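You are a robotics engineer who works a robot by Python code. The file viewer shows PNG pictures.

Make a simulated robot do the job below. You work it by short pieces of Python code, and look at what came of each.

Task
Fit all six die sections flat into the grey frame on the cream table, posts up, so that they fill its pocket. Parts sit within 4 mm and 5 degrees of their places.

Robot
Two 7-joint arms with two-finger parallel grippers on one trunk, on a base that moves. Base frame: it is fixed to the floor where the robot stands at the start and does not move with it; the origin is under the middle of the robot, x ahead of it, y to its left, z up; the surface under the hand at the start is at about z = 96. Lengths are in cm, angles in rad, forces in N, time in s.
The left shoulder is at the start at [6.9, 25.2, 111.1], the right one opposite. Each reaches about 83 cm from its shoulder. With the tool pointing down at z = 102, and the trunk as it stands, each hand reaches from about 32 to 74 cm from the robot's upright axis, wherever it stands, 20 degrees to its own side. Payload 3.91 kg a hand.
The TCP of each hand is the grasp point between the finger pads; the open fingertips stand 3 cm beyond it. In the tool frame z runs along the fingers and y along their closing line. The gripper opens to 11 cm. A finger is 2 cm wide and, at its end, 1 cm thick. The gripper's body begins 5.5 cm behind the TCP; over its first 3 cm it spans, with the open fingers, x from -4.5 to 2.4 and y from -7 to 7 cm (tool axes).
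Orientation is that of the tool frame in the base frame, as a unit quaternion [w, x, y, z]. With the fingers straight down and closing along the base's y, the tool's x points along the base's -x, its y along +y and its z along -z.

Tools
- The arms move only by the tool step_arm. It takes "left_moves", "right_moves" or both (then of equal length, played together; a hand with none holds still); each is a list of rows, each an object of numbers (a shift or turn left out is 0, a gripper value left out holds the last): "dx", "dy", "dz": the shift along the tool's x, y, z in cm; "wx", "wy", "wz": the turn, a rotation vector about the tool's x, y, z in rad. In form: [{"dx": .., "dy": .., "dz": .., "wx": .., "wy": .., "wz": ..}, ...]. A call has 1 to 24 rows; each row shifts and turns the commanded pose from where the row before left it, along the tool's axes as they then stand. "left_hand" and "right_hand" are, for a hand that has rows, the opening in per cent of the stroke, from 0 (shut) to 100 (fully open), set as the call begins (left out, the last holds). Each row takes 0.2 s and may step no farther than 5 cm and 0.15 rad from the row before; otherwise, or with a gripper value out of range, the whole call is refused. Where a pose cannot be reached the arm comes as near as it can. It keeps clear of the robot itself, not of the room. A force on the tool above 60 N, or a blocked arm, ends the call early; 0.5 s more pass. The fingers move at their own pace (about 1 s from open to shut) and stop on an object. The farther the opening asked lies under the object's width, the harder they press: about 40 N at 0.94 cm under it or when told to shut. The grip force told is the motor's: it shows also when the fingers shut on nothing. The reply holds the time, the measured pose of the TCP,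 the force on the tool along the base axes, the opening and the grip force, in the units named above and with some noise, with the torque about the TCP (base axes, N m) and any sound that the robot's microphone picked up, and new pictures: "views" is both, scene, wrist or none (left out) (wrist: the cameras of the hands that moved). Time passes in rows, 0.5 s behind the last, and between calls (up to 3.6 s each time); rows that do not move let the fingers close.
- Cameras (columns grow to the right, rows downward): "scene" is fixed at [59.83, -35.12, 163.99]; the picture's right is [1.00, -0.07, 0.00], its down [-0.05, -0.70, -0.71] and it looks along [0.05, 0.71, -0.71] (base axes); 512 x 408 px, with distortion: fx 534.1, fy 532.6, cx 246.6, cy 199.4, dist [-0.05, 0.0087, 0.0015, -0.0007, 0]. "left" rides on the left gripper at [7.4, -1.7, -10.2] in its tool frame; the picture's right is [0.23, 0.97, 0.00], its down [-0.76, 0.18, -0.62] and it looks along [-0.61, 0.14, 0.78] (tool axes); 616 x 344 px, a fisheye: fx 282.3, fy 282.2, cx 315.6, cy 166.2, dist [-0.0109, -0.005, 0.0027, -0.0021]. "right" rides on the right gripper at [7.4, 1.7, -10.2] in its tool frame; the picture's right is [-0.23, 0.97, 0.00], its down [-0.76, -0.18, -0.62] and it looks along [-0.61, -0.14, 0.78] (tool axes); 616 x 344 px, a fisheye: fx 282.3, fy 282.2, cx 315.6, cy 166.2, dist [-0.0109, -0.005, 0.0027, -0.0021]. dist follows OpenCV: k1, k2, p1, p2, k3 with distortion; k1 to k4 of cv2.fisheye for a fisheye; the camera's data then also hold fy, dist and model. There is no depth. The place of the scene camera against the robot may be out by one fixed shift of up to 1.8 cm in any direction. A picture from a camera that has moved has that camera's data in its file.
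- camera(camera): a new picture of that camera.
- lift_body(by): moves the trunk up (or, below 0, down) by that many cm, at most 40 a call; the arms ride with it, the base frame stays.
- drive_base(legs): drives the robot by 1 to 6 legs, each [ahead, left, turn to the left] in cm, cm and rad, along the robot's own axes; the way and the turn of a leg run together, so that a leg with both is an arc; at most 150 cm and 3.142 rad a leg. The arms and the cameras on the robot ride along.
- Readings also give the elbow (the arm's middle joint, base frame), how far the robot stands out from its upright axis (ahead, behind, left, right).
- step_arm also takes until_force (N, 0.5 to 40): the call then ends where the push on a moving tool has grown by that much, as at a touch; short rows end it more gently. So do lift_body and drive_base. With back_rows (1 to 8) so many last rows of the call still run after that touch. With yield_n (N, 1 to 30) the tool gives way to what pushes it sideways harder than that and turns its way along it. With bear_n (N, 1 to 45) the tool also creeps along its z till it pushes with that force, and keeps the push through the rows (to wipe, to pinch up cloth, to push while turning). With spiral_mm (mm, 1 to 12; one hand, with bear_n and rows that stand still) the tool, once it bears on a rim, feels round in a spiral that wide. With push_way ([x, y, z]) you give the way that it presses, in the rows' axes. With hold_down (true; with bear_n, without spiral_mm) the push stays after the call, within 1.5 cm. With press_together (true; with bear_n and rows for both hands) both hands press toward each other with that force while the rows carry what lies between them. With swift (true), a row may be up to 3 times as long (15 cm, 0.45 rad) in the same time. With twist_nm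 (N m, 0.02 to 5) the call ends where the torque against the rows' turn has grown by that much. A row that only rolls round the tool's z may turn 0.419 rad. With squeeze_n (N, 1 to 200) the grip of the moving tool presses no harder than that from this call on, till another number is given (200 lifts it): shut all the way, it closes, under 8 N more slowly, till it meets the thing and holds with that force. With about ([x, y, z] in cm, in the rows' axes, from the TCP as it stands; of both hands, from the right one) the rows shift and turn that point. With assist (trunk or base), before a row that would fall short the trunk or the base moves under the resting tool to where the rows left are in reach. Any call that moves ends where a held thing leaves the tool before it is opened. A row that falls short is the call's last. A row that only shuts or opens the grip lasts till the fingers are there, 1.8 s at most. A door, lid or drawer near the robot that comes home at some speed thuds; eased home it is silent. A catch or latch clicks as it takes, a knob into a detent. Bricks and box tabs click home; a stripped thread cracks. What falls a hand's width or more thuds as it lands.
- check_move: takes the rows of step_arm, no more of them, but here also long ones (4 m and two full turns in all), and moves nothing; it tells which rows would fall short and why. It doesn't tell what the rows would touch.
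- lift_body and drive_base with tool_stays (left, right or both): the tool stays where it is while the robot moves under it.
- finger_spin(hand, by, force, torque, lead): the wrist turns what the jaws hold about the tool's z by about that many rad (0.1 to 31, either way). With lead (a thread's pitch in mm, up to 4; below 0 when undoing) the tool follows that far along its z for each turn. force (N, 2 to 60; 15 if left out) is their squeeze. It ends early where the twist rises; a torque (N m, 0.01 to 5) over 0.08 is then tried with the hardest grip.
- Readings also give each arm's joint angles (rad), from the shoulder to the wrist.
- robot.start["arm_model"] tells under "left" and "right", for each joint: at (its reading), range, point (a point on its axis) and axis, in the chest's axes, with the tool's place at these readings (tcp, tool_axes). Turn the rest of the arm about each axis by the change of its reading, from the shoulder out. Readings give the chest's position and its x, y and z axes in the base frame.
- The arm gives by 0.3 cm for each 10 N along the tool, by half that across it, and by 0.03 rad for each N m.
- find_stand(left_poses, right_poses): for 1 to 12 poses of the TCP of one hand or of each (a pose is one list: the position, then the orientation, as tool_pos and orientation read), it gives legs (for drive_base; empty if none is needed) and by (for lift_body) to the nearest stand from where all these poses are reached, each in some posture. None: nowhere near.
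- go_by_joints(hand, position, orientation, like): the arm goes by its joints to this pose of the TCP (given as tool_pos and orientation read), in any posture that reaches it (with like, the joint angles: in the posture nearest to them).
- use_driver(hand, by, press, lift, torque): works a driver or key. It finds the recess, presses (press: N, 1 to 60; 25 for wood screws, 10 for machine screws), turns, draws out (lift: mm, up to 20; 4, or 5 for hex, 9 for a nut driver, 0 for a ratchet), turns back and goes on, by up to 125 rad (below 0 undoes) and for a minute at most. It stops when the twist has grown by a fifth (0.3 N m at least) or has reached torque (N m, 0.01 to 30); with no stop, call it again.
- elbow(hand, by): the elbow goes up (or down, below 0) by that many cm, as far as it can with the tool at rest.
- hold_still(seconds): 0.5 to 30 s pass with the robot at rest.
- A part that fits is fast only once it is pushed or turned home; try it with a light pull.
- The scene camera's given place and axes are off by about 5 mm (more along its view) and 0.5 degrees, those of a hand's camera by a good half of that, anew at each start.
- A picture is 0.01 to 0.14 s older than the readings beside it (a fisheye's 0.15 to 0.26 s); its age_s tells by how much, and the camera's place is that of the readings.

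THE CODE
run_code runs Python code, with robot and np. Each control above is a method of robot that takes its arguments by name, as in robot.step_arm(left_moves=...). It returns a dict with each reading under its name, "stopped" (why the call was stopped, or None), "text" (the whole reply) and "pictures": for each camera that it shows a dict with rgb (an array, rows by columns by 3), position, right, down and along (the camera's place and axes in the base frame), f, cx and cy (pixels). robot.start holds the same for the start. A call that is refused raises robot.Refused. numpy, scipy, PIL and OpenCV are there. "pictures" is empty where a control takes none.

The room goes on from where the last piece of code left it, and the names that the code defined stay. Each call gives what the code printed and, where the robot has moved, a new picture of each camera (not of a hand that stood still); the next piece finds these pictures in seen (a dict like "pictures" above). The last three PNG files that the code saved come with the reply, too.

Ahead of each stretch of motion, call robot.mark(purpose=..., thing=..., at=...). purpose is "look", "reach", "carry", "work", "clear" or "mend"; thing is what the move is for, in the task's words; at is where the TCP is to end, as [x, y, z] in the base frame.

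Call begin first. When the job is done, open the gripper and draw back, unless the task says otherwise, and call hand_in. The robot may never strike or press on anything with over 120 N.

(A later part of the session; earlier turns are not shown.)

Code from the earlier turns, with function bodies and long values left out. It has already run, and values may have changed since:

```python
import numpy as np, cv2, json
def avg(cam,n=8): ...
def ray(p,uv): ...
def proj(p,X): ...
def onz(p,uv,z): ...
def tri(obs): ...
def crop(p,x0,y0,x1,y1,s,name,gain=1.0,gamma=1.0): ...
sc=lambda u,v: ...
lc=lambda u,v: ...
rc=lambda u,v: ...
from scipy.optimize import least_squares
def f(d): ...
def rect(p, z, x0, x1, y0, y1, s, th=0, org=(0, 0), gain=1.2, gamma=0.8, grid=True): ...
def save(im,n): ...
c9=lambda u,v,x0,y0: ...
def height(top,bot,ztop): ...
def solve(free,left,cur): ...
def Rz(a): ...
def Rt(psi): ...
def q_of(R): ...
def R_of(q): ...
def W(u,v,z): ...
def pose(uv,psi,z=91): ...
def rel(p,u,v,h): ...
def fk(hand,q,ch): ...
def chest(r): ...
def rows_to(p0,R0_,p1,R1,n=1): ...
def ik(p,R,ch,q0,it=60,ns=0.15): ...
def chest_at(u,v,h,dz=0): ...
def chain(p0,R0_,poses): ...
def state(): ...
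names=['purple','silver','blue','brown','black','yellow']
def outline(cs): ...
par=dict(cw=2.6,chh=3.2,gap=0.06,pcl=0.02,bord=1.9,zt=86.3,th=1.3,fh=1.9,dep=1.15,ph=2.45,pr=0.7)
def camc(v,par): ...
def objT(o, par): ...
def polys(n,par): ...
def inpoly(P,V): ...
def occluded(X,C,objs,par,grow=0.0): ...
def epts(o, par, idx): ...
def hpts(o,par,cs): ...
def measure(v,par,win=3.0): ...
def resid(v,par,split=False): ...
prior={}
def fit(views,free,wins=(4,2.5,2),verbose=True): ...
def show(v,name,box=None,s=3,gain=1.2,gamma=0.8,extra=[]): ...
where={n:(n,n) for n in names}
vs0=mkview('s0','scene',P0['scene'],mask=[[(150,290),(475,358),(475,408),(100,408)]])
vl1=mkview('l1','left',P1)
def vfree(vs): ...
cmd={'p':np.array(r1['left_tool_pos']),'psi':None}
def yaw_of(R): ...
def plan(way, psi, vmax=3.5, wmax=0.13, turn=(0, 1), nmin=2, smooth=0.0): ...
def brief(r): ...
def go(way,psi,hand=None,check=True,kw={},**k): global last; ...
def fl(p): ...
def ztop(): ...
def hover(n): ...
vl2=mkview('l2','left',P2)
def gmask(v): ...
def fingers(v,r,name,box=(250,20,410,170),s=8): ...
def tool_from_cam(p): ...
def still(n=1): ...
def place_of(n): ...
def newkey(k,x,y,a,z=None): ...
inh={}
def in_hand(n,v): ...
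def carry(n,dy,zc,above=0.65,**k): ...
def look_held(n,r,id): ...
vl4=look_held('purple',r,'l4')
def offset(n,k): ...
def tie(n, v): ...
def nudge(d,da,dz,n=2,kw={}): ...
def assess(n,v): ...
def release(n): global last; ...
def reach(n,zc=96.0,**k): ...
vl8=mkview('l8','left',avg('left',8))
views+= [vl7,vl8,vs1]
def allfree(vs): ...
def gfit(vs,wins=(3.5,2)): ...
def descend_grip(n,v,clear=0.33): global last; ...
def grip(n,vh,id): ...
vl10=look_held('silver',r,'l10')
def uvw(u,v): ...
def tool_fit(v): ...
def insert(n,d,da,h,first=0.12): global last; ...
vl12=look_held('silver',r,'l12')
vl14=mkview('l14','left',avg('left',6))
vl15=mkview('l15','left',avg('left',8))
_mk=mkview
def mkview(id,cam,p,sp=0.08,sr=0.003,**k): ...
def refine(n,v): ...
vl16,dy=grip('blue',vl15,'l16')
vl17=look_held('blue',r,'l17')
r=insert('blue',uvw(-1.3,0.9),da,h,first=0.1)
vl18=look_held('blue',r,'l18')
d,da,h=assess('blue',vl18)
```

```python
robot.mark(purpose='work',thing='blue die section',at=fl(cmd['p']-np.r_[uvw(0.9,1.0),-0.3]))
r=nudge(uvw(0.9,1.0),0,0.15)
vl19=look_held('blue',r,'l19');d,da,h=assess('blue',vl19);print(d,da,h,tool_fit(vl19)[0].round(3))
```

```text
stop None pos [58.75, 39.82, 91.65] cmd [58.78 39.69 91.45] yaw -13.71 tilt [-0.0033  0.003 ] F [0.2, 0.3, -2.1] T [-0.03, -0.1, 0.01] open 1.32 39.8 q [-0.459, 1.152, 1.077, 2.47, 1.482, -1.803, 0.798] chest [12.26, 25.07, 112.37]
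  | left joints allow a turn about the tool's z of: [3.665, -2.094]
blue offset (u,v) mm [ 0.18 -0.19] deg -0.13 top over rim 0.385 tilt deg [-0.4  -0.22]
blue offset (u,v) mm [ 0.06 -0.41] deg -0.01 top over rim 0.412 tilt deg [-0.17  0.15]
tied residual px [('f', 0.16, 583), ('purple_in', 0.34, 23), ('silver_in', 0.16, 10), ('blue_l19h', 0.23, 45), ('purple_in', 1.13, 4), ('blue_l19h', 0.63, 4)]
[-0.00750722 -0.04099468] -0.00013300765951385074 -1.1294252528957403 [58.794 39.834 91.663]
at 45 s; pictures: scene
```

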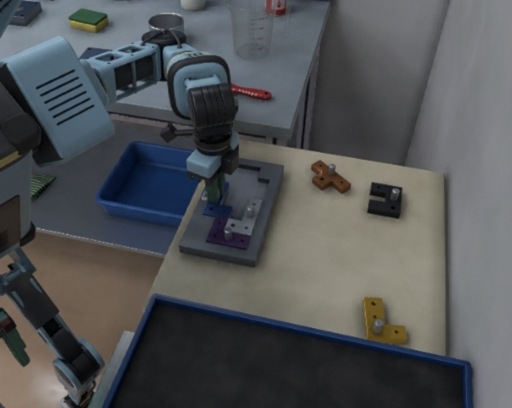

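```python
def placed(): return [n for n in names if where[n][1].endswith('_in')]
def fit_placed(vs,ns=None,extra=[]):
    ns=ns or placed();ks=[k+'_in'+a for k in ns for a in 'xya']
    for k in ks: prior[k]=(par[k],0.1 if k[-1]!='a' else 0.015)
    fit(vs,ks+extra+vfree(vs),wins=(3,2),verbose=0)
    for k in ks: del prior[k]
    for k in ns: offset(k,k+'_in')
r=release('blue')
vl20=mkview('l20','left',avg('left',6));fit_placed([vl20],['blue'])
assert r['left_opening']>2.6
r=reach('brown',vmax=3.2)
print(r['left_elbow'])
vl21=mkview('l21','left',avg('left',8));vl21['r']=r
refine('brown',vl21)
show(vl21,'a.png',s=2)
```

```text
stop None pos [58.74, 39.82, 91.65] cmd [58.78 39.69 91.45] yaw -13.71 tilt [-0.0038  0.0011] F [-0.4, -0.6, -0.6] T [-0.02, 0.01, -0.01] open 3.02 0.1 q [-0.459, 1.152, 1.077, 2.47, 1.482, -1.803, 0.796] chest [12.23, 25.07, 112.38]
  | left joints allow a turn about the tool's z of: [3.665, -2.094]
blue offset (u,v) mm [-0.38 -0.11] deg -0.19 top over rim 0.361 tilt deg [0. 0.]
stop None pos [83.08, 46.18, 95.41] cmd [83.14 46.11 95.32] yaw 47.74 tilt [-0.0082 -0.0001] F [-0.4, -1.3, 0.1] T [-0.03, 0.02, -0.02] open 3.02 0.1 q [-0.475, 1.515, 1.108, 1.461, 1.531, -1.703, 1.178] chest [12.3, 24.89, 112.15]
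  | left joints allow a turn about the tool's z of: [4.189, -1.745]
[57.45, 62.42, 110.81]
brownx=83.162(0.013) browny=46.072(0.010) browna=0.578(0.002)
med res px [('l21', 0.15, 287)]
[-0.2046 -0.0196 -0.0171 -0.001  -0.0016 -0.0056]
at 49 s; pictures: scene, left, a.png
```

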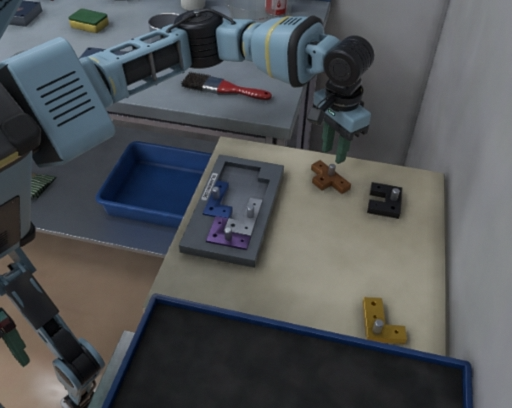

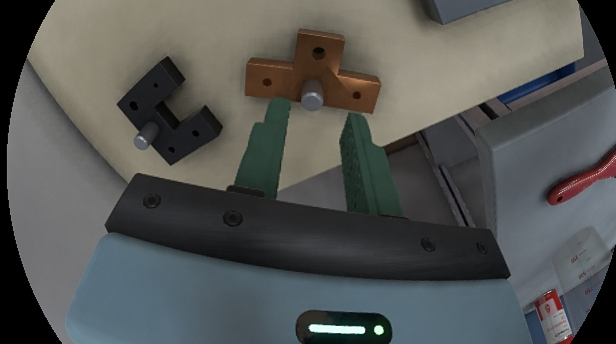

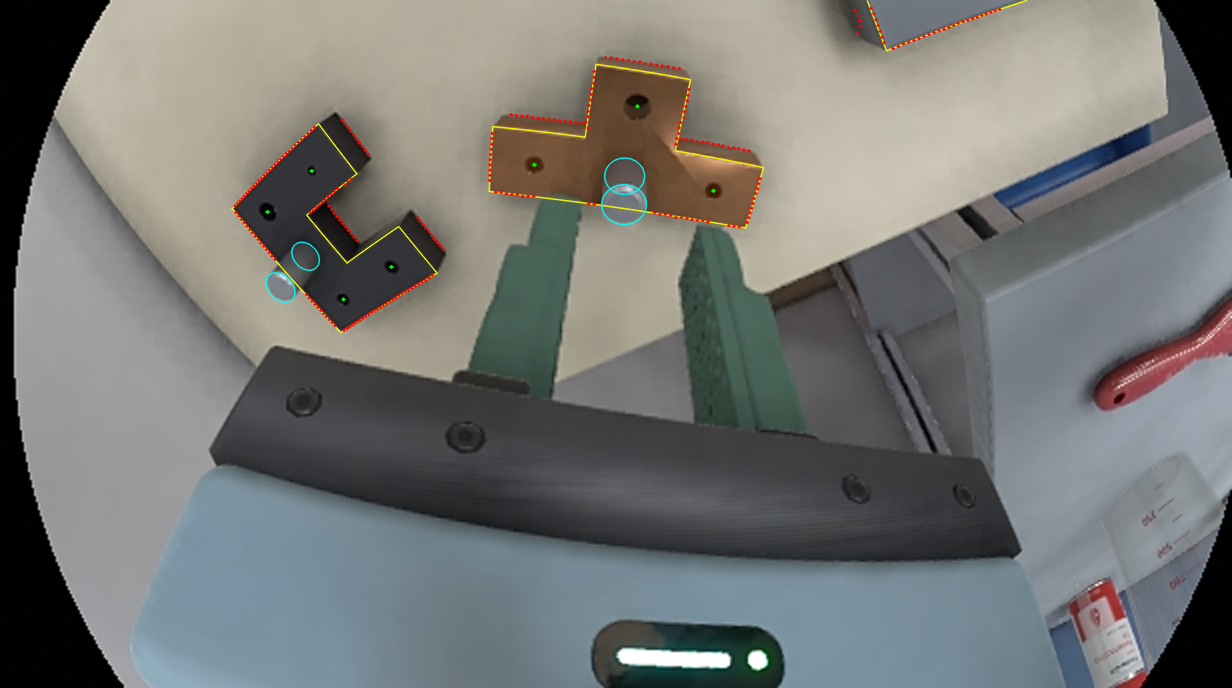

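```python
for v in views+[vl10,vl12,vl14,vl17,vl20,vl21,vl15]:
    if v['cam']=='left' and v['id']!='l0':
        for i in range(6): prior[v['id']+'_%d'%i]=(0,0.08 if i<3 else 0.003)
vs2=mkview('s2','scene',avg('scene',6),skip=['brown'],mask=[[(150,290),(475,358),(475,408),(100,408)]])
gv=[vs0,vl1,vl2,vl4,vl8,vl15,vl17,vl21,vl10,vs2]
gfit(gv,wins=(2.2,))
for k in placed(): offset(k,k+'_in')
```

```text
cw=2.600(0.007) chh=3.201(0.008) gap=0.049(0.003) pcl=0.041(0.006) bord=1.957(0.008) zt=85.683(0.043) th=1.558(0.009) fh=2.180(0.010) dep=1.173(0.006) fx=55.731(0.070) fy=30.791(0.075) fa=-0.325(0.002) purplex=75.568(0.059) purpley=26.065(0.060) purplea=-0.296(0.003) silverx=75.918(0.071) silvery=18.010(0.072) silvera=1.182(0.003) bluex=88.369(0.069) bluey=25.425(0.068) bluea=1.208(0.003) brownx=83.153(0.056) browny=46.074(0.057) browna=0.573(0.003) blackx=94.390(0.069) blacky=37.907(0.069) blacka=-1.902(0.003) yellowx=83.517(0.093) yellowy=8.552(0.090) yellowa=1.423(0.003) purple_l4hx=60.768(0.076) purple_l4hy=29.176(0.071) purple_l4ha=-0.329(0.009) purple_l4hz=90.112(0.047) purple_l4hr=-0.004(0.008) purple_l4hp=-0.003(0.008) purple_inx=60.692(0.066) purple_iny=29.146(0.069) purple_ina=-0.317(0.004) silver_inx=65.143(0.058) silver_iny=34.398(0.060) silver_ina=-0.329(0.005) blue_l17hx=58.717(0.065) blue_l17hy=40.105(0.067) blue_l17ha=-0.328(0.005) blue_l17hz=90.216(0.041) blue_l17hr=-0.000(0.006) blue_l17hp=0.002(0.008) blue_inx=58.645(0.075) blue_iny=39.967(0.081) blue_ina=-0.297(0.012) silver_l10hx=65.158(0.057) silver_l10hy=34.510(0.061) silver_l10ha=-0.326(0.004) silver_l10hz=90.246(0.040) silver_l10hr=0.005(0.005) silver_l10hp=0.004(0.007) left0=0.050(0.068) left1=-0.068(0.053) left2=-0.106(0.073) left3=-0.003(0.001) left4=-0.001(0.002) left5=0.001(0.002) right0=-0.000(0.300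) right1=-0.000(0.300) right2=-0.000(0.300) right3=0.000(0.006) right4=-0.000(0.006) right5=0.000(0.006) scene0=-0.945(0.214) scene1=0.255(0.106) scene2=0.651(0.254) scene3=-0.011(0.001) scene4=0.004(0.002) scene5=-0.000(0.002)
med res px [('s0', 0.13, 639), ('l1', 0.1, 398), ('l2', 0.13, 475), ('l4', 0.1, 711), ('l8', 0.13, 771), ('l15', 0.1, 716), ('l17', 0.16, 764), ('l21', 0.14, 285), ('l10', 0.13, 544), ('s2', 0.12, 443)]
t 40
l1 [-0.0427  0.003   0.0108  0.0002 -0.0018  0.0019]
l2 [ 0.0444 -0.0562 -0.0145 -0.0005  0.0022 -0.0003]
l4 [ 0.026   0.0308  0.0595 -0.002  -0.0004  0.0021]
l8 [-0.0318  0.0581 -0.1243  0.0021  0.0007 -0.0002]
l15 [ 0.1123 -0.0522  0.0384 -0.     -0.     -0.0024]
l17 [-0.0171  0.0312 -0.0539  0.0017  0.0007  0.0024]
l21 [-0.1385 -0.0033 -0.0529 -0.0004 -0.0032 -0.005 ]
l10 [ 0.0519 -0.0129  0.1403  0.0015  0.0012  0.0011]
purple offset (u,v) mm [0.28 0.23] deg 0.42 top over rim 0.385 tilt deg [0. 0.]
silver offset (u,v) mm [-0.28  0.18] deg -0.24 top over rim 0.385 tilt deg [0. 0.]
blue offset (u,v) mm [-1.64  0.23] deg 1.58 top over rim 0.385 tilt deg [0. 0.]
at 49 s; pictures: none, as the robot has not moved
```

```python
newkey('blue_in',*(place_of('blue')+uvw(-0.3,-0.2)),par['fa'])
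vl22,dy=grip('brown',vl21,'l22')
show(vl22,'a.png',(100,0,616,250),3)
```

```text
tool [83.07 46.27 95.41] goal [83.16 46.07 90.57]
stop None pos [83.32, 45.85, 90.49] cmd [83.23 45.92 90.48] yaw 47.63 tilt [-0.0063  0.0004] F [0.5, -0.7, 0.4] T [0.0, -0.02, 0.01] open 3.03 0.5 q [-0.525, 1.515, 1.007, 1.459, 1.548, -1.553, 1.178] chest [12.3, 24.9, 112.15]
  | left joints allow a turn about the tool's z of: [4.189, -1.745]
stop None pos [83.31, 45.86, 90.5] cmd [83.23 45.92 90.48] yaw 47.63 tilt [-0.0044  0.0009] F [0.8, -0.7, 0.3] T [0.01, 0.02, 0.0] open 1.32 40.0 q [-0.524, 1.515, 1.007, 1.461, 1.546, -1.553, 1.178] chest [12.29, 24.9, 112.15]
  | left joints allow a turn about the tool's z of: [4.189, -1.745]
brown_gx=83.187(0.012) brown_gy=46.004(0.010) brown_ga=0.573(0.002)
med res px [('l22', 0.13, 263)]
in hand [ 0.209 -0.005  3.341] dyaw 3.27 moved [ 0.034 -0.069  0.   ]
at 52 s; pictures: scene, left, a.png
```

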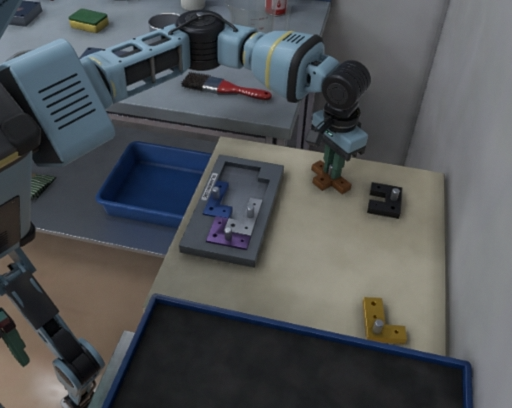

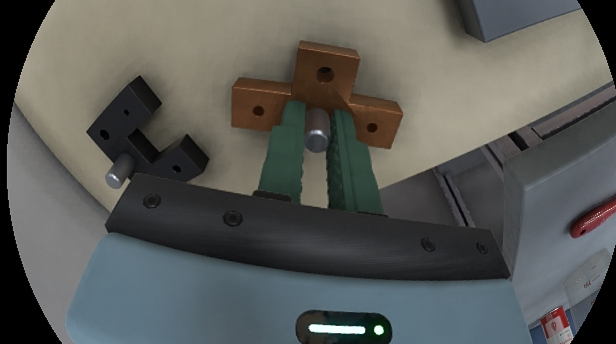

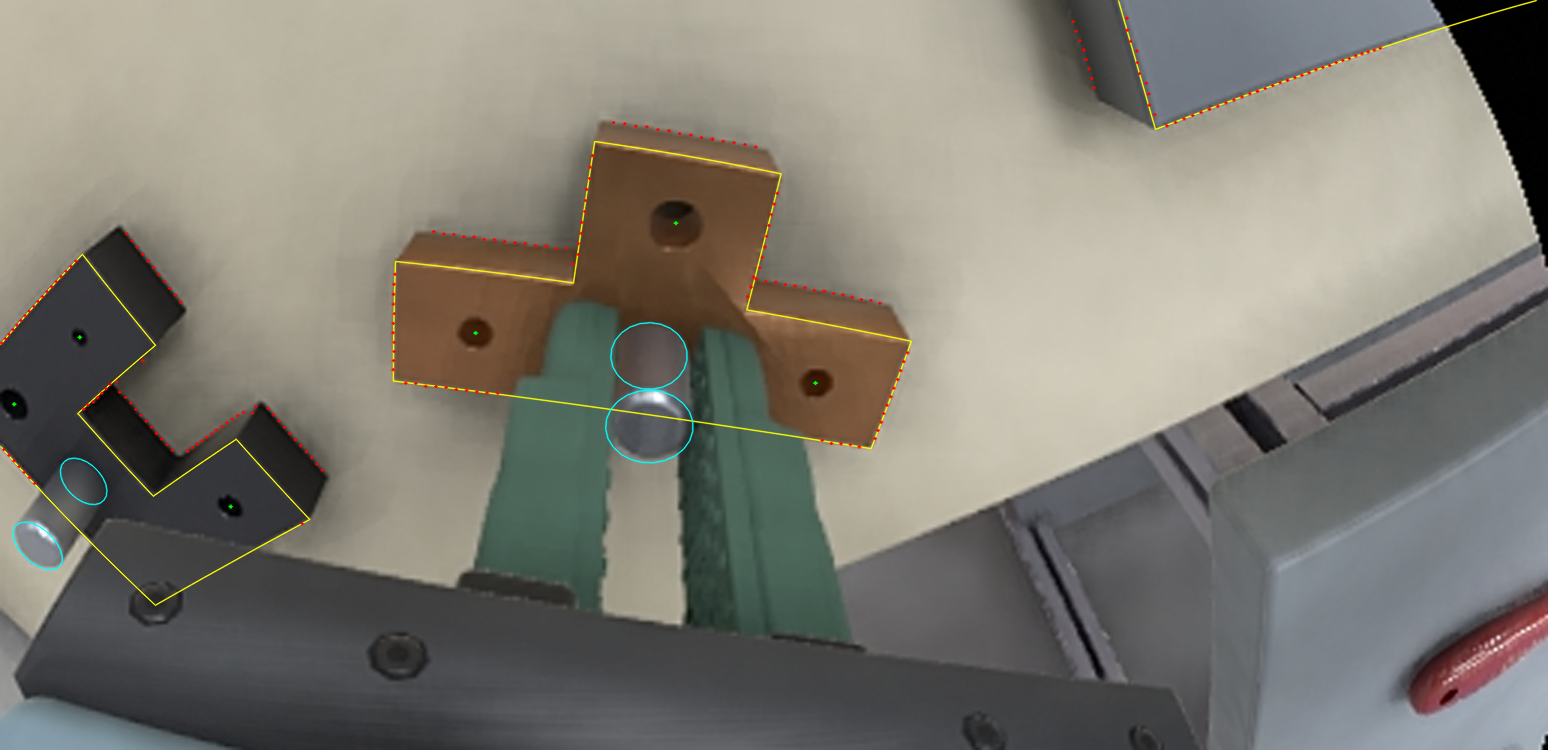

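```python
def sim_lag(X,tau=0.2):
    t=np.arange(0,0.2*(len(X)-1)+1,0.01);U=np.stack([np.interp(t,0.2*np.arange(len(X)),X[:,k]) for k in range(3)],1)
    Y=U.copy()
    for i in range(1,len(t)):Y[i]=Y[i-1]+(U[i]-Y[i-1])*0.01/tau
    return Y
def carry(n,dy,zc,above=0.8,dry=False,**k):
    psi=par['fa']-dy
    zt_=par['zt']+par['fh']+above+par['th']
    goal=np.r_[place_of(n),zt_]-Rt(psi)@inh[n][0]
    p=cmd['p'];way=[[p[0],p[1],zc],[goal[0],goal[1],zc],goal]
    X=plan(way,psi,**k)[3];Y=sim_lag(X);Y=Y[np.argmax(Y[:,2]):];low=Y[Y[:,2]<95.7]
    e=np.linalg.norm(low[:,:2]-goal[:2],axis=1).max();print('rows',len(X)-1,'side error at post height',round(e,2))
    if dry or e>0.3: return None
    robot.mark(purpose='carry',thing=n+' die section',at=fl(goal-[0,0,above+par['dep']]))
    return go(way,psi,**k)
for zc in (97.2,98,98.8): carry('brown',dy,zc,dry=True,vmax=2.8,turn=(0.15,0.7))
r=carry('brown',dy,98.8,vmax=2.8,turn=(0.15,0.7))
if r:
    vl23=look_held('brown',r,'l23');d,da,h=assess('brown',vl23);print(d,da,h,tool_fit(vl23)[0].round(3))
    fit_placed([vl23])
    show(vl23,'a.png',(100,0,616,250),3,gain=1.5)
```

```text
rows 16 side error at post height 0.58
rows 16 side error at post height 0.39
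rows 16 side error at post height 0.28
rows 16 side error at post height 0.28
stop None pos [63.91, 38.27, 93.55] cmd [63.92 38.16 93.56] yaw -3.59 tilt [0.0027 0.0035] F [-0.2, 0.3, -4.6] T [-0.01, -0.04, 0.02] open 1.31 40.2 q [-0.468, 1.299, 1.11, 2.29, 1.536, -1.766, 0.922] chest [12.31, 24.91, 112.2]
  | left joints allow a turn about the tool's z of: [3.84, -2.094]
brown offset (u,v) mm [0.19 1.22] deg 0.09 top over rim 2.381 tilt deg [0.22 0.18]
brown offset (u,v) mm [0.02 1.22] deg 0.1 top over rim 2.387 tilt deg [-0.02 -0.22]
tied residual px [('f', 0.11, 425), ('purple_in', 0.25, 54), ('silver_in', 0.14, 43), ('blue_in', 0.18, 68), ('brown_l23h', 0.16, 97), ('purple_in', 0.38, 6), ('silver_in', 0.14, 4), ('blue_in', 1.21, 4), ('brown_l23h', 0.68, 4)]
[0.04042131 0.11519073] 0.0017744319390411434 0.8294653994170216 [63.956 38.27  93.591]
purple offset (u,v) mm [ 0.2  -0.02] deg -0.4 top over rim 0.385 tilt deg [0. 0.]
silver offset (u,v) mm [-0.07  0.11] deg -0.38 top over rim 0.385 tilt deg [0. 0.]
blue offset (u,v) mm [-0.32 -0.02] deg -0.02 top over rim 0.385 tilt deg [0. 0.]
at 55 s; pictures: scene, left, a.png
```

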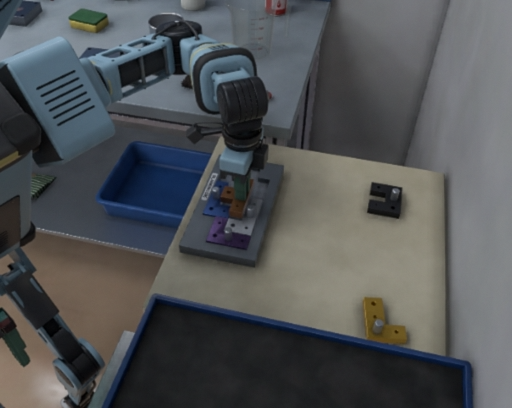

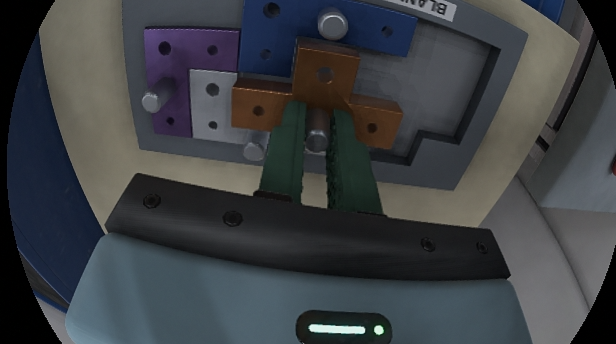

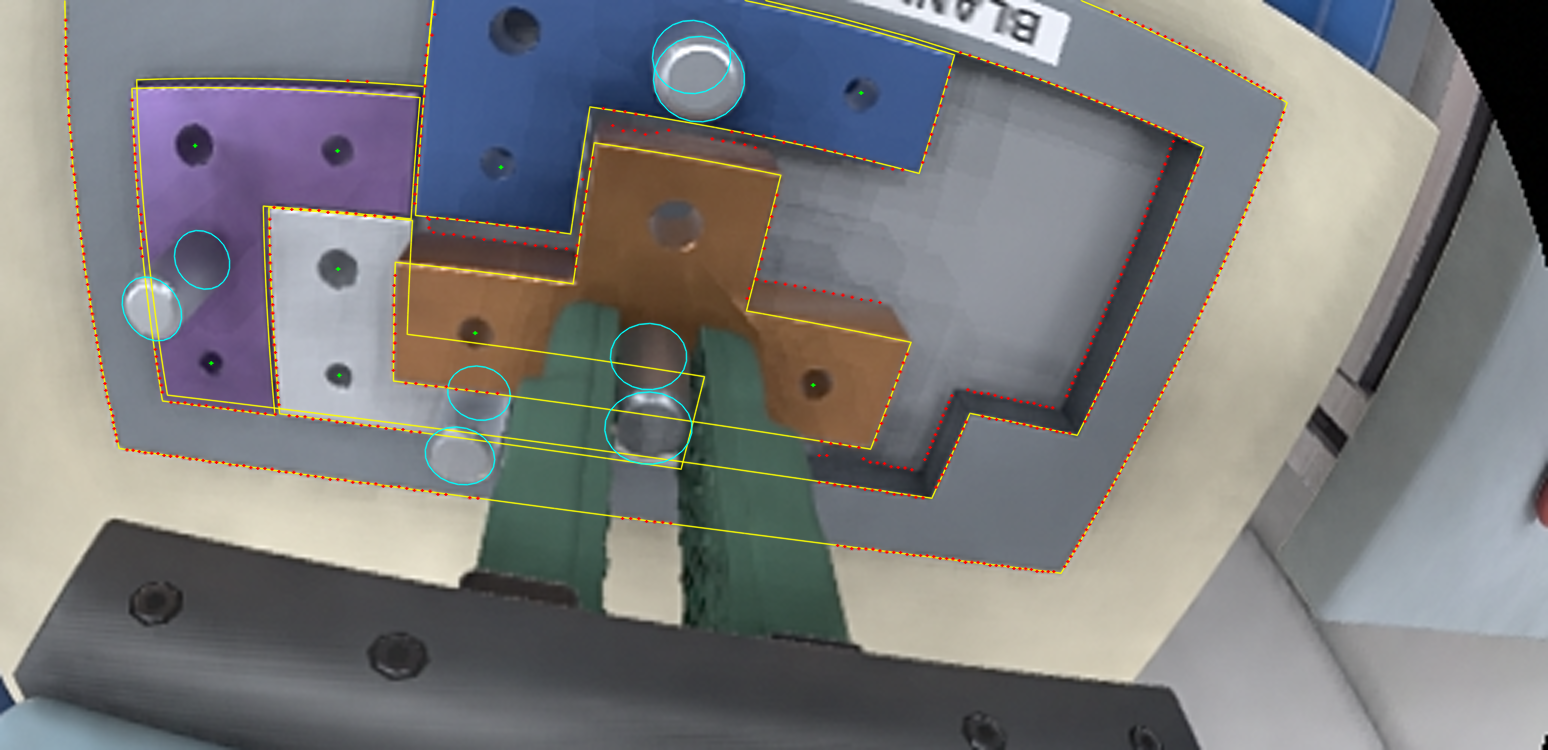

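```python
r=insert('brown',uvw(0.2,0.75),da,h,first=0.1)
vl24=look_held('brown',r,'l24');d,da,h=assess('brown',vl24);print(d,da,h,'floor at',-par['dep'],tool_fit(vl24)[0].round(3))
show(vl24,'a.png',(100,0,616,250),3,gain=1.5)
```

```text
stop None pos [63.89, 38.14, 91.57] cmd [63.87 38.1  91.36] yaw -3.81 tilt [-0.0035  0.0027] F [1.3, 0.7, -0.3] T [0.0, 0.12, 0.0] open 1.31 40.3 q [-0.487, 1.293, 1.059, 2.285, 1.494, -1.714, 0.909] chest [12.29, 24.91, 112.2]
  | left joints allow a turn about the tool's z of: [3.84, -2.094]
went down 1.99 of 2.0
brown offset (u,v) mm [0.22 0.61] deg -0.15 top over rim 0.422 tilt deg [0.17 0.06]
brown offset (u,v) mm [-0.19  0.66] deg -0.21 top over rim 0.499 tilt deg [-0.15  0.02]
tied residual px [('f', 0.14, 403), ('purple_in', 0.2, 52), ('silver_in', 0.1, 47), ('blue_in', 0.21, 52), ('brown_l24h', 0.1, 64), ('purple_in', 0.38, 6), ('silver_in', 0.12, 4), ('blue_in', 0.66, 6), ('brown_l24h', 0.87, 6)]
[0.00320458 0.06889998] -0.003624758990153687 -1.0584150397366971 floor at -1.172687684443312 [63.932 38.23  91.702]
at 58 s; pictures: scene, left, a.png
```

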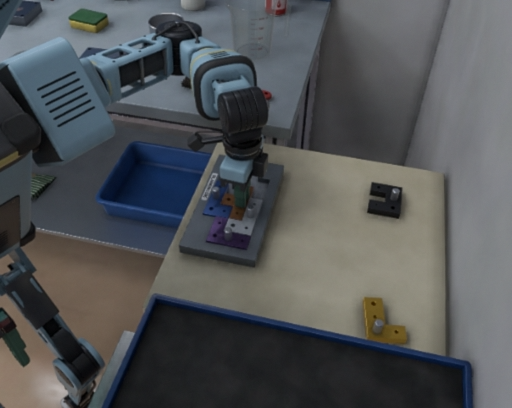

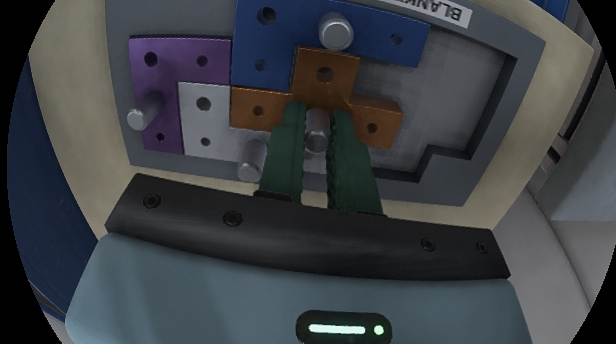

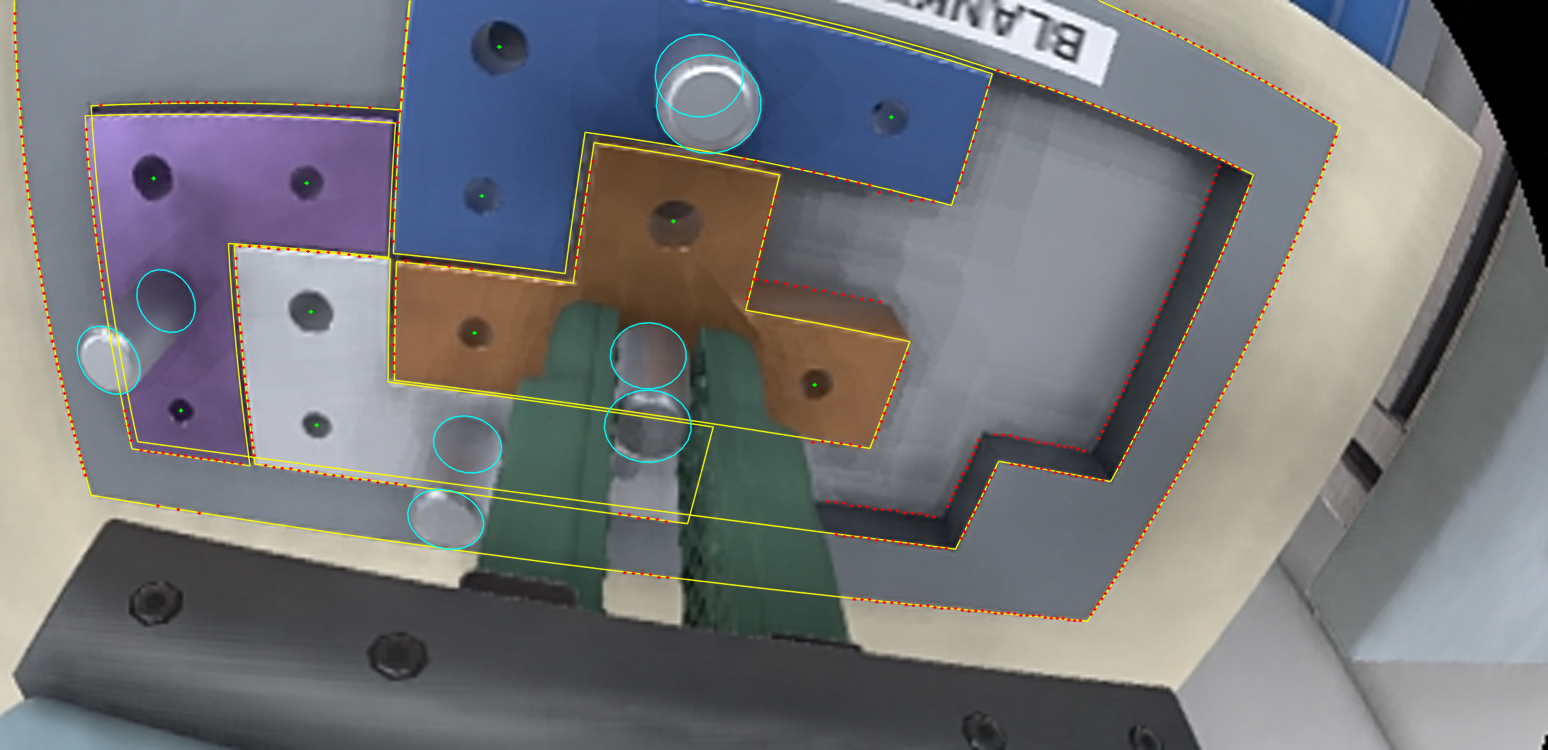

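```python
robot.mark(purpose='work',thing='brown die section',at=fl(cmd['p']-np.r_[uvw(0.1,1.15),-0.2]))
r=nudge(uvw(0.1,1.15),-0.002,0.04)
vl25=look_held('brown',r,'l25');d,da,h=assess('brown',vl25);print(d,da,h,tool_fit(vl25)[0].round(3))
```

```text
stop None pos [63.76, 38.18, 91.67] cmd [63.83 37.99 91.4 ] yaw -3.81 tilt [-0.0035  0.0027] F [0.9, 1.1, -0.2] T [-0.16, 0.03, 0.05] open 1.31 40.4 q [-0.487, 1.297, 1.059, 2.288, 1.494, -1.712, 0.913] chest [12.3, 24.92, 112.2]
  | left joints allow a turn about the tool's z of: [3.84, -2.094]
brown offset (u,v) mm [-0.8   0.18] deg -0.6 top over rim 0.581 tilt deg [-1.08  0.1 ]
brown offset (u,v) mm [-0.06  0.68] deg -0.18 top over rim 0.408 tilt deg [-0.05 -0.01]
tied residual px [('f', 0.15, 405), ('purple_in', 0.2, 52), ('silver_in', 0.13, 47), ('blue_in', 0.29, 60), ('brown_l25h', 0.19, 73), ('purple_in', 0.58, 6), ('silver_in', 0.14, 4), ('blue_in', 0.64, 6), ('brown_l25h', 0.67, 6)]
[0.01633373 0.06666463] -0.003128358777209961 -1.1495821561526856 [63.944 38.222 91.611]
at 58 s; pictures: scene
```

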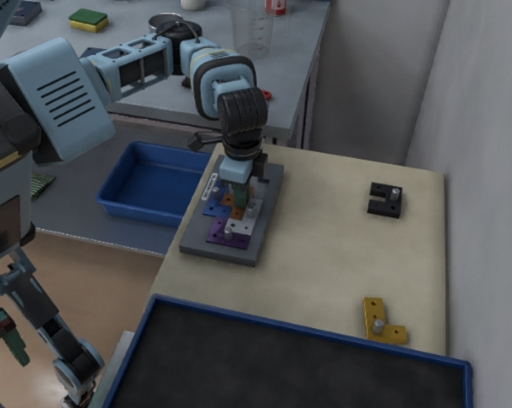

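```python
r=nudge(uvw(0,0),0,0.2)
vl26=look_held('brown',r,'l26');d,da,h=assess('brown',vl26);print(d,da,h,tool_fit(vl26)[0].round(3))
show(vl26,'a.png',(130,0,530,220),4,gain=1.5)
```

```text
stop None pos [63.78, 38.07, 91.7] cmd [63.83 37.99 91.6 ] yaw -3.81 tilt [-0.0039  0.0008] F [-1.0, -0.8, -4.1] T [0.02, -0.01, -0.01] open 1.31 39.9 q [-0.485, 1.295, 1.061, 2.286, 1.497, -1.716, 0.911] chest [12.31, 24.91, 112.2]
  | left joints allow a turn about the tool's z of: [3.84, -2.094]
brown offset (u,v) mm [-0.67 -0.25] deg -0.04 top over rim 0.534 tilt deg [-0.61  0.07]
brown offset (u,v) mm [-0.59 -0.08] deg -0.22 top over rim 0.457 tilt deg [-0.12  0.07]
tied residual px [('f', 0.15, 415), ('purple_in', 0.18, 52), ('silver_in', 0.11, 47), ('blue_in', 0.31, 66), ('brown_l26h', 0.21, 73), ('purple_in', 0.47, 6), ('silver_in', 0.22, 4), ('blue_in', 0.67, 6), ('brown_l26h', 0.66, 6)]
[-0.05884534  0.01152382] -0.003775666677275691 -1.1009540475263537 [63.873 38.171 91.66 ]
at 59 s; pictures: scene, a.png
```

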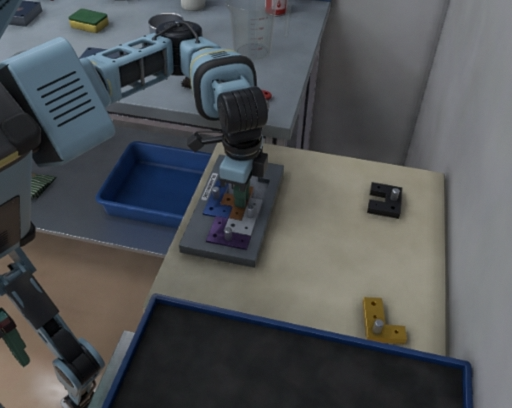

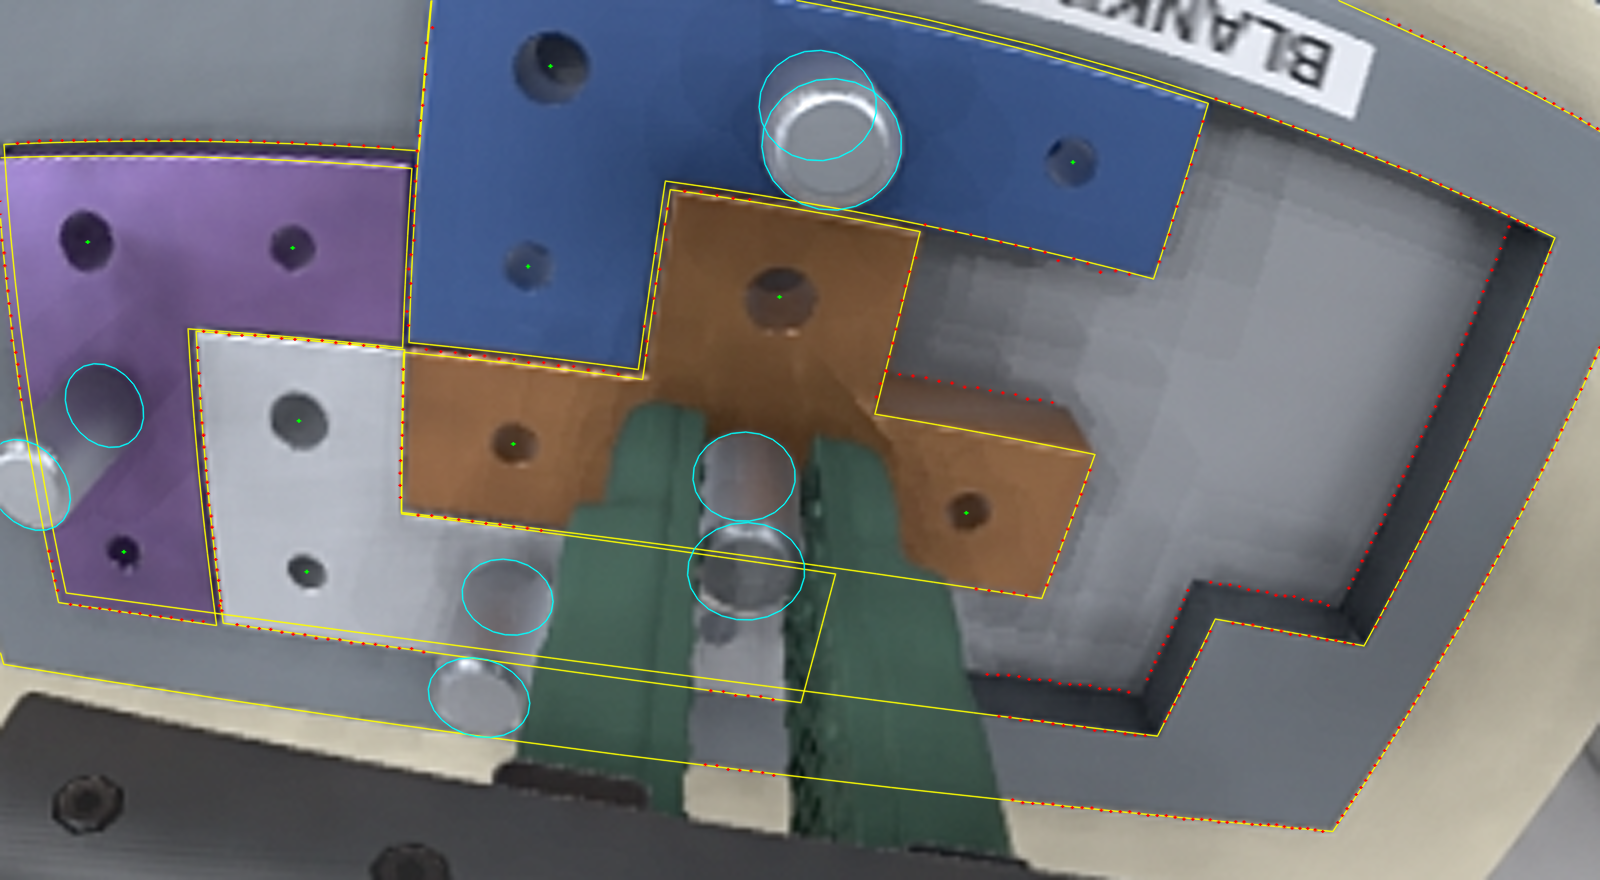

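```python
r=release('brown')
vl27=mkview('l27','left',avg('left',6));fit_placed([vl27])
assert r['left_opening']>2.6
r=reach('black',zc=96.5,vmax=3.2)
if r:
    print(r['left_elbow'])
    vl28=mkview('l28','left',avg('left',8));vl28['r']=r
    refine('black',vl28)
    show(vl28,'a.png',s=2)
```

```text
stop None pos [63.79, 38.07, 91.72] cmd [63.83 37.99 91.6 ] yaw -3.81 tilt [-0.0039  0.0008] F [-0.1, -0.4, 0.1] T [0.04, 0.0, 0.01] open 3.12 0.1 q [-0.483, 1.295, 1.061, 2.286, 1.497, -1.716, 0.911] chest [12.29, 24.91, 112.2]
  | left joints allow a turn about the tool's z of: [3.84, -2.094]
purple offset (u,v) mm [0.5 0. ] deg -0.33 top over rim 0.385 tilt deg [0. 0.]
silver offset (u,v) mm [0.05 0.24] deg -0.29 top over rim 0.385 tilt deg [0. 0.]
blue offset (u,v) mm [ 0.49 -0.12] deg 0.12 top over rim 0.385 tilt deg [0. 0.]
brown offset (u,v) mm [-0.14 -0.11] deg -0.06 top over rim 0.385 tilt deg [0. 0.]
stop None pos [94.35, 37.84, 95.19] cmd [94.39 37.91 95.24] yaw -60.44 tilt [-0.0075  0.0035] F [0.3, -0.7, -0.9] T [-0.02, 0.01, 0.0] open 3.12 0.1 q [-0.766, 2.094, 1.002, 0.646, 1.904, -1.515, -1.004] chest [12.37, 24.92, 111.94]
  | left joints allow a turn about the tool's z of: [1.92, -4.014]
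[64.97, 46.29, 115.22]
blackx=94.315(0.037) blacky=37.914(0.044) blacka=-1.905(0.003)
med res px [('l28', 0.12, 118)]
[ 0.0751  0.0208  0.0807 -0.0008  0.0016 -0.0005]
at 63 s; pictures: scene, left, a.png
```

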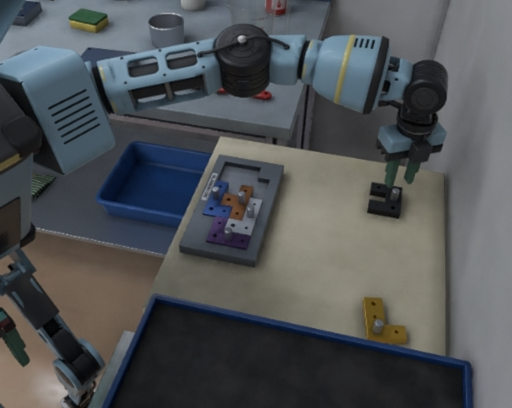

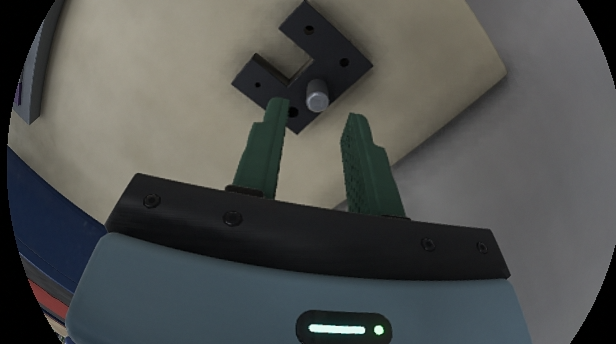

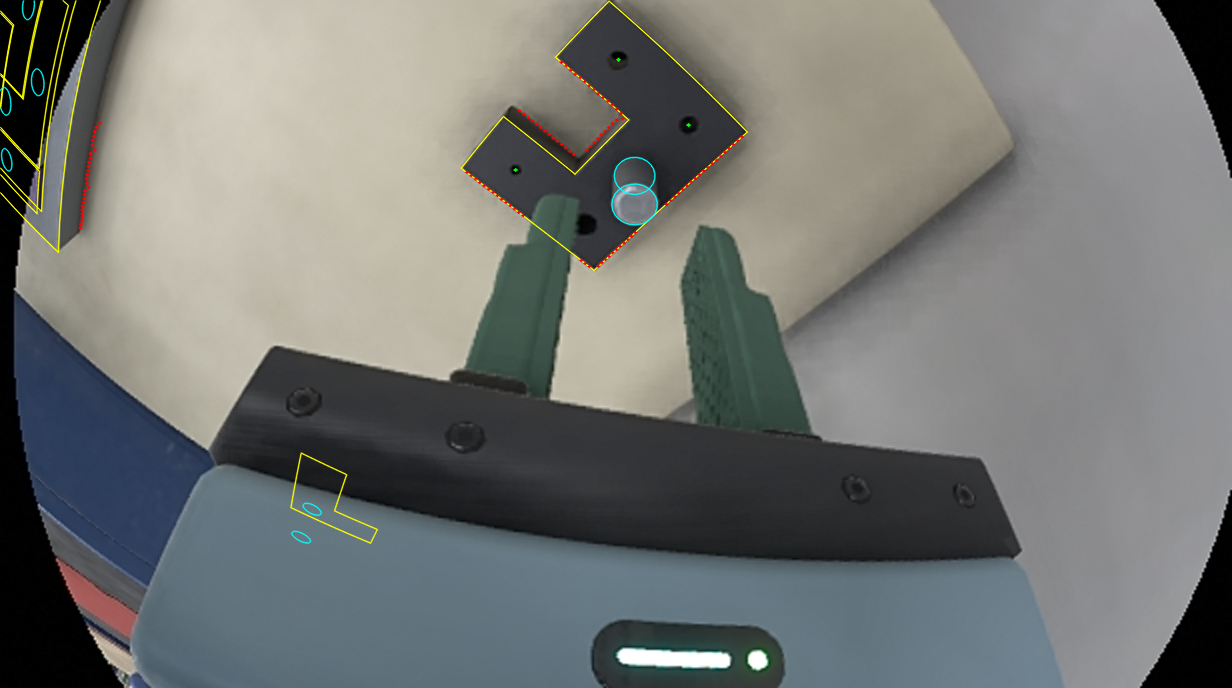

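```python
vl29,dy=grip('black',vl28,'l29')
show(vl29,'a.png',(130,0,530,220),4,gain=1.5)
for zc in (98,98.8): carry('black',dy,zc,dry=True,vmax=3.2,turn=(0.13,0.75))
```

```text
tool [94.31 37.68 95.07] goal [94.33 37.9  90.57]
stop None pos [94.27, 38.01, 90.72] cmd [94.41 38.13 90.75] yaw -60.35 tilt [-0.0062  0.0051] F [-0.2, 0.4, 0.3] T [0.01, 0.03, -0.01] open 3.12 0.0 q [-0.86, 2.084, 1.004, 0.656, 1.939, -1.428, -1.005] chest [12.39, 24.9, 111.94]
  | left joints allow a turn about the tool's z of: [1.92, -4.014]
stop None pos [94.26, 37.99, 90.75] cmd [94.41 38.13 90.75] yaw -60.19 tilt [-0.0062  0.0051] F [-0.7, 0.7, 1.0] T [-0.02, -0.04, -0.03] open 1.32 39.6 q [-0.859, 2.084, 1.004, 0.658, 1.939, -1.426, -1.005] chest [12.38, 24.89, 111.94]
  | left joints allow a turn about the tool's z of: [1.92, -4.014]
black_gx=94.447(0.094) black_gy=37.695(0.091) black_ga=-1.919(0.004)
med res px [('l29', 0.34, 99)]
in hand [-0.3   -0.037  3.756] dyaw -31.5 moved [ 0.132 -0.218 -0.013]
rows 24 side error at post height 0.21
rows 24 side error at post height 0.13
at 66 s; pictures: scene, left, a.png
```

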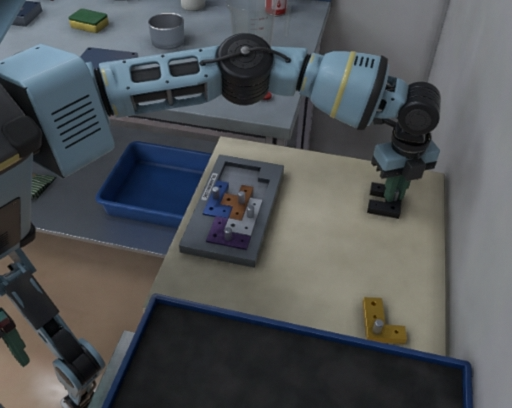

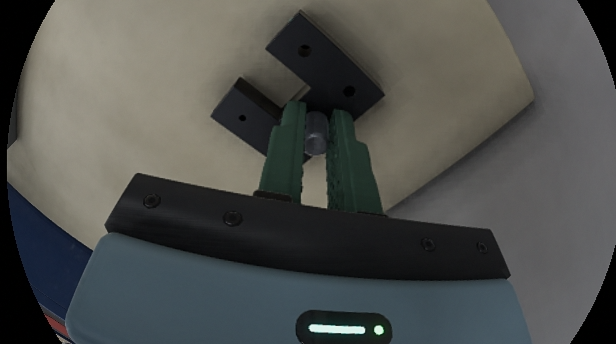

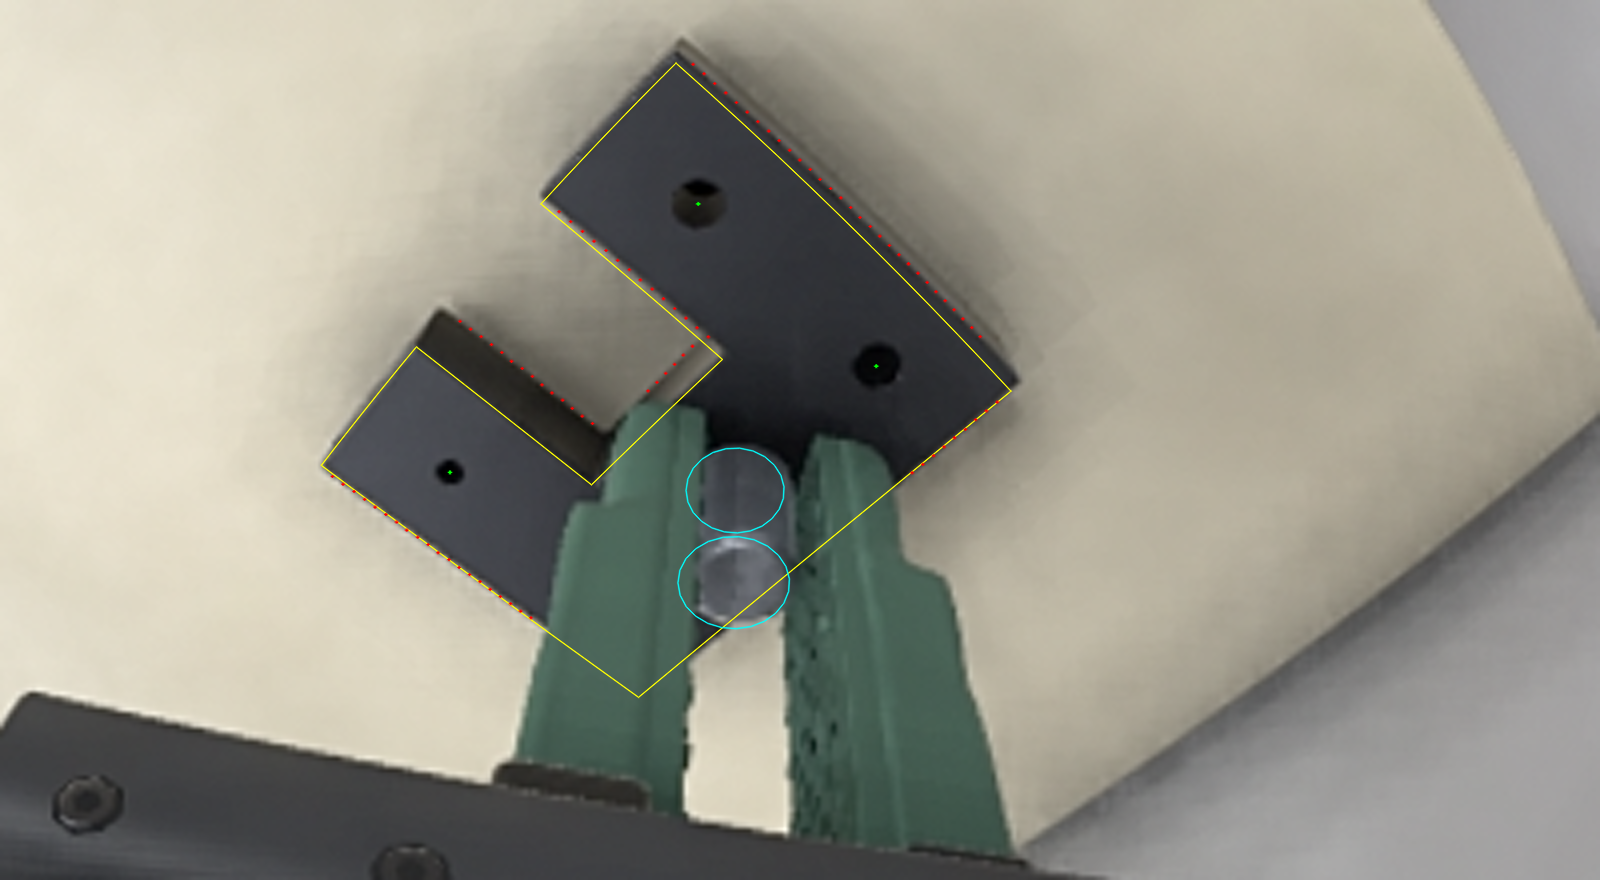

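```python
def refit_grasp(n,v,vh):
    k=n+'_g'
    for i in range(6): par[v['id']+'_%d'%i]=par[vh['id']+'_%d'%i]
    newkey(k,par[n+'x'],par[n+'y'],par[n+'a'])
    free=[k+a for a in 'xya']+vfree([v]);pk=[f_ for f_ in free if f_ in prior]
    for stage in range(3):
        measure(v,par,4 if stage==0 else 1.5)
        if stage==0: v['E']=[]
        else:
            # drop bottom edges of grazing faces
            E=[]
            for o,idx,m,nn,wt in v['E']:
                p=camc(v,par);i0=idx.copy();i0[:,2]=0;i1=idx.copy();i1[:,2]=1
                w_=np.abs(((proj(p,epts(o,par,i0)[0])-proj(p,epts(o,par,i1)[0]))*nn).sum(1))
                kk=(idx[:,2]==0)|(w_>9)
                if kk.any():E.append((o,idx[kk],m[kk],nn[kk],wt[kk]))
            v['E']=E
        def f(x):
            q=dict(par);q.update(zip(free,x));rr=resid(v,q);rr=np.sign(rr)*np.sqrt(np.log1p(rr**2))
            return np.r_[rr,[(q[a]-prior[a][0])/prior[a][1] for a in pk]]
        s=least_squares(f,[par[a] for a in free],x_scale='jac');par.update(zip(free,s.x))
        t,R=tool_fit(v);tp,Rp=objT((n,k),par);inh[n]=(R.T@(tp-t),R.T@Rp)
        print(stage,inh[n][0].round(3),np.degrees(par[k+'a']-yaw_of(R)).round(2),np.median(np.abs(resid(v,par))).round(2),np.round(s.x[3:],4))
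    return par[k+'a']-yaw_of(R)
dy=refit_grasp('black',vl29,vl28)
show(vl29,'a.png',(190,0,420,190),6,gain=1.8)
```

```text
0 [-0.085 -0.005  3.497] -30.66 0.21 [ 0.      0.     -0.0405  0.0007 -0.0001  0.    ]
1 [-8.500e-02 -2.000e-03  3.505e+00] -30.69 0.22 [ 0.      0.     -0.027   0.0017 -0.0006  0.    ]
2 [-8.500e-02 -2.000e-03  3.505e+00] -30.69 0.21 [ 0.      0.     -0.027   0.0017 -0.0006  0.    ]
at 66 s; pictures: a.png
```

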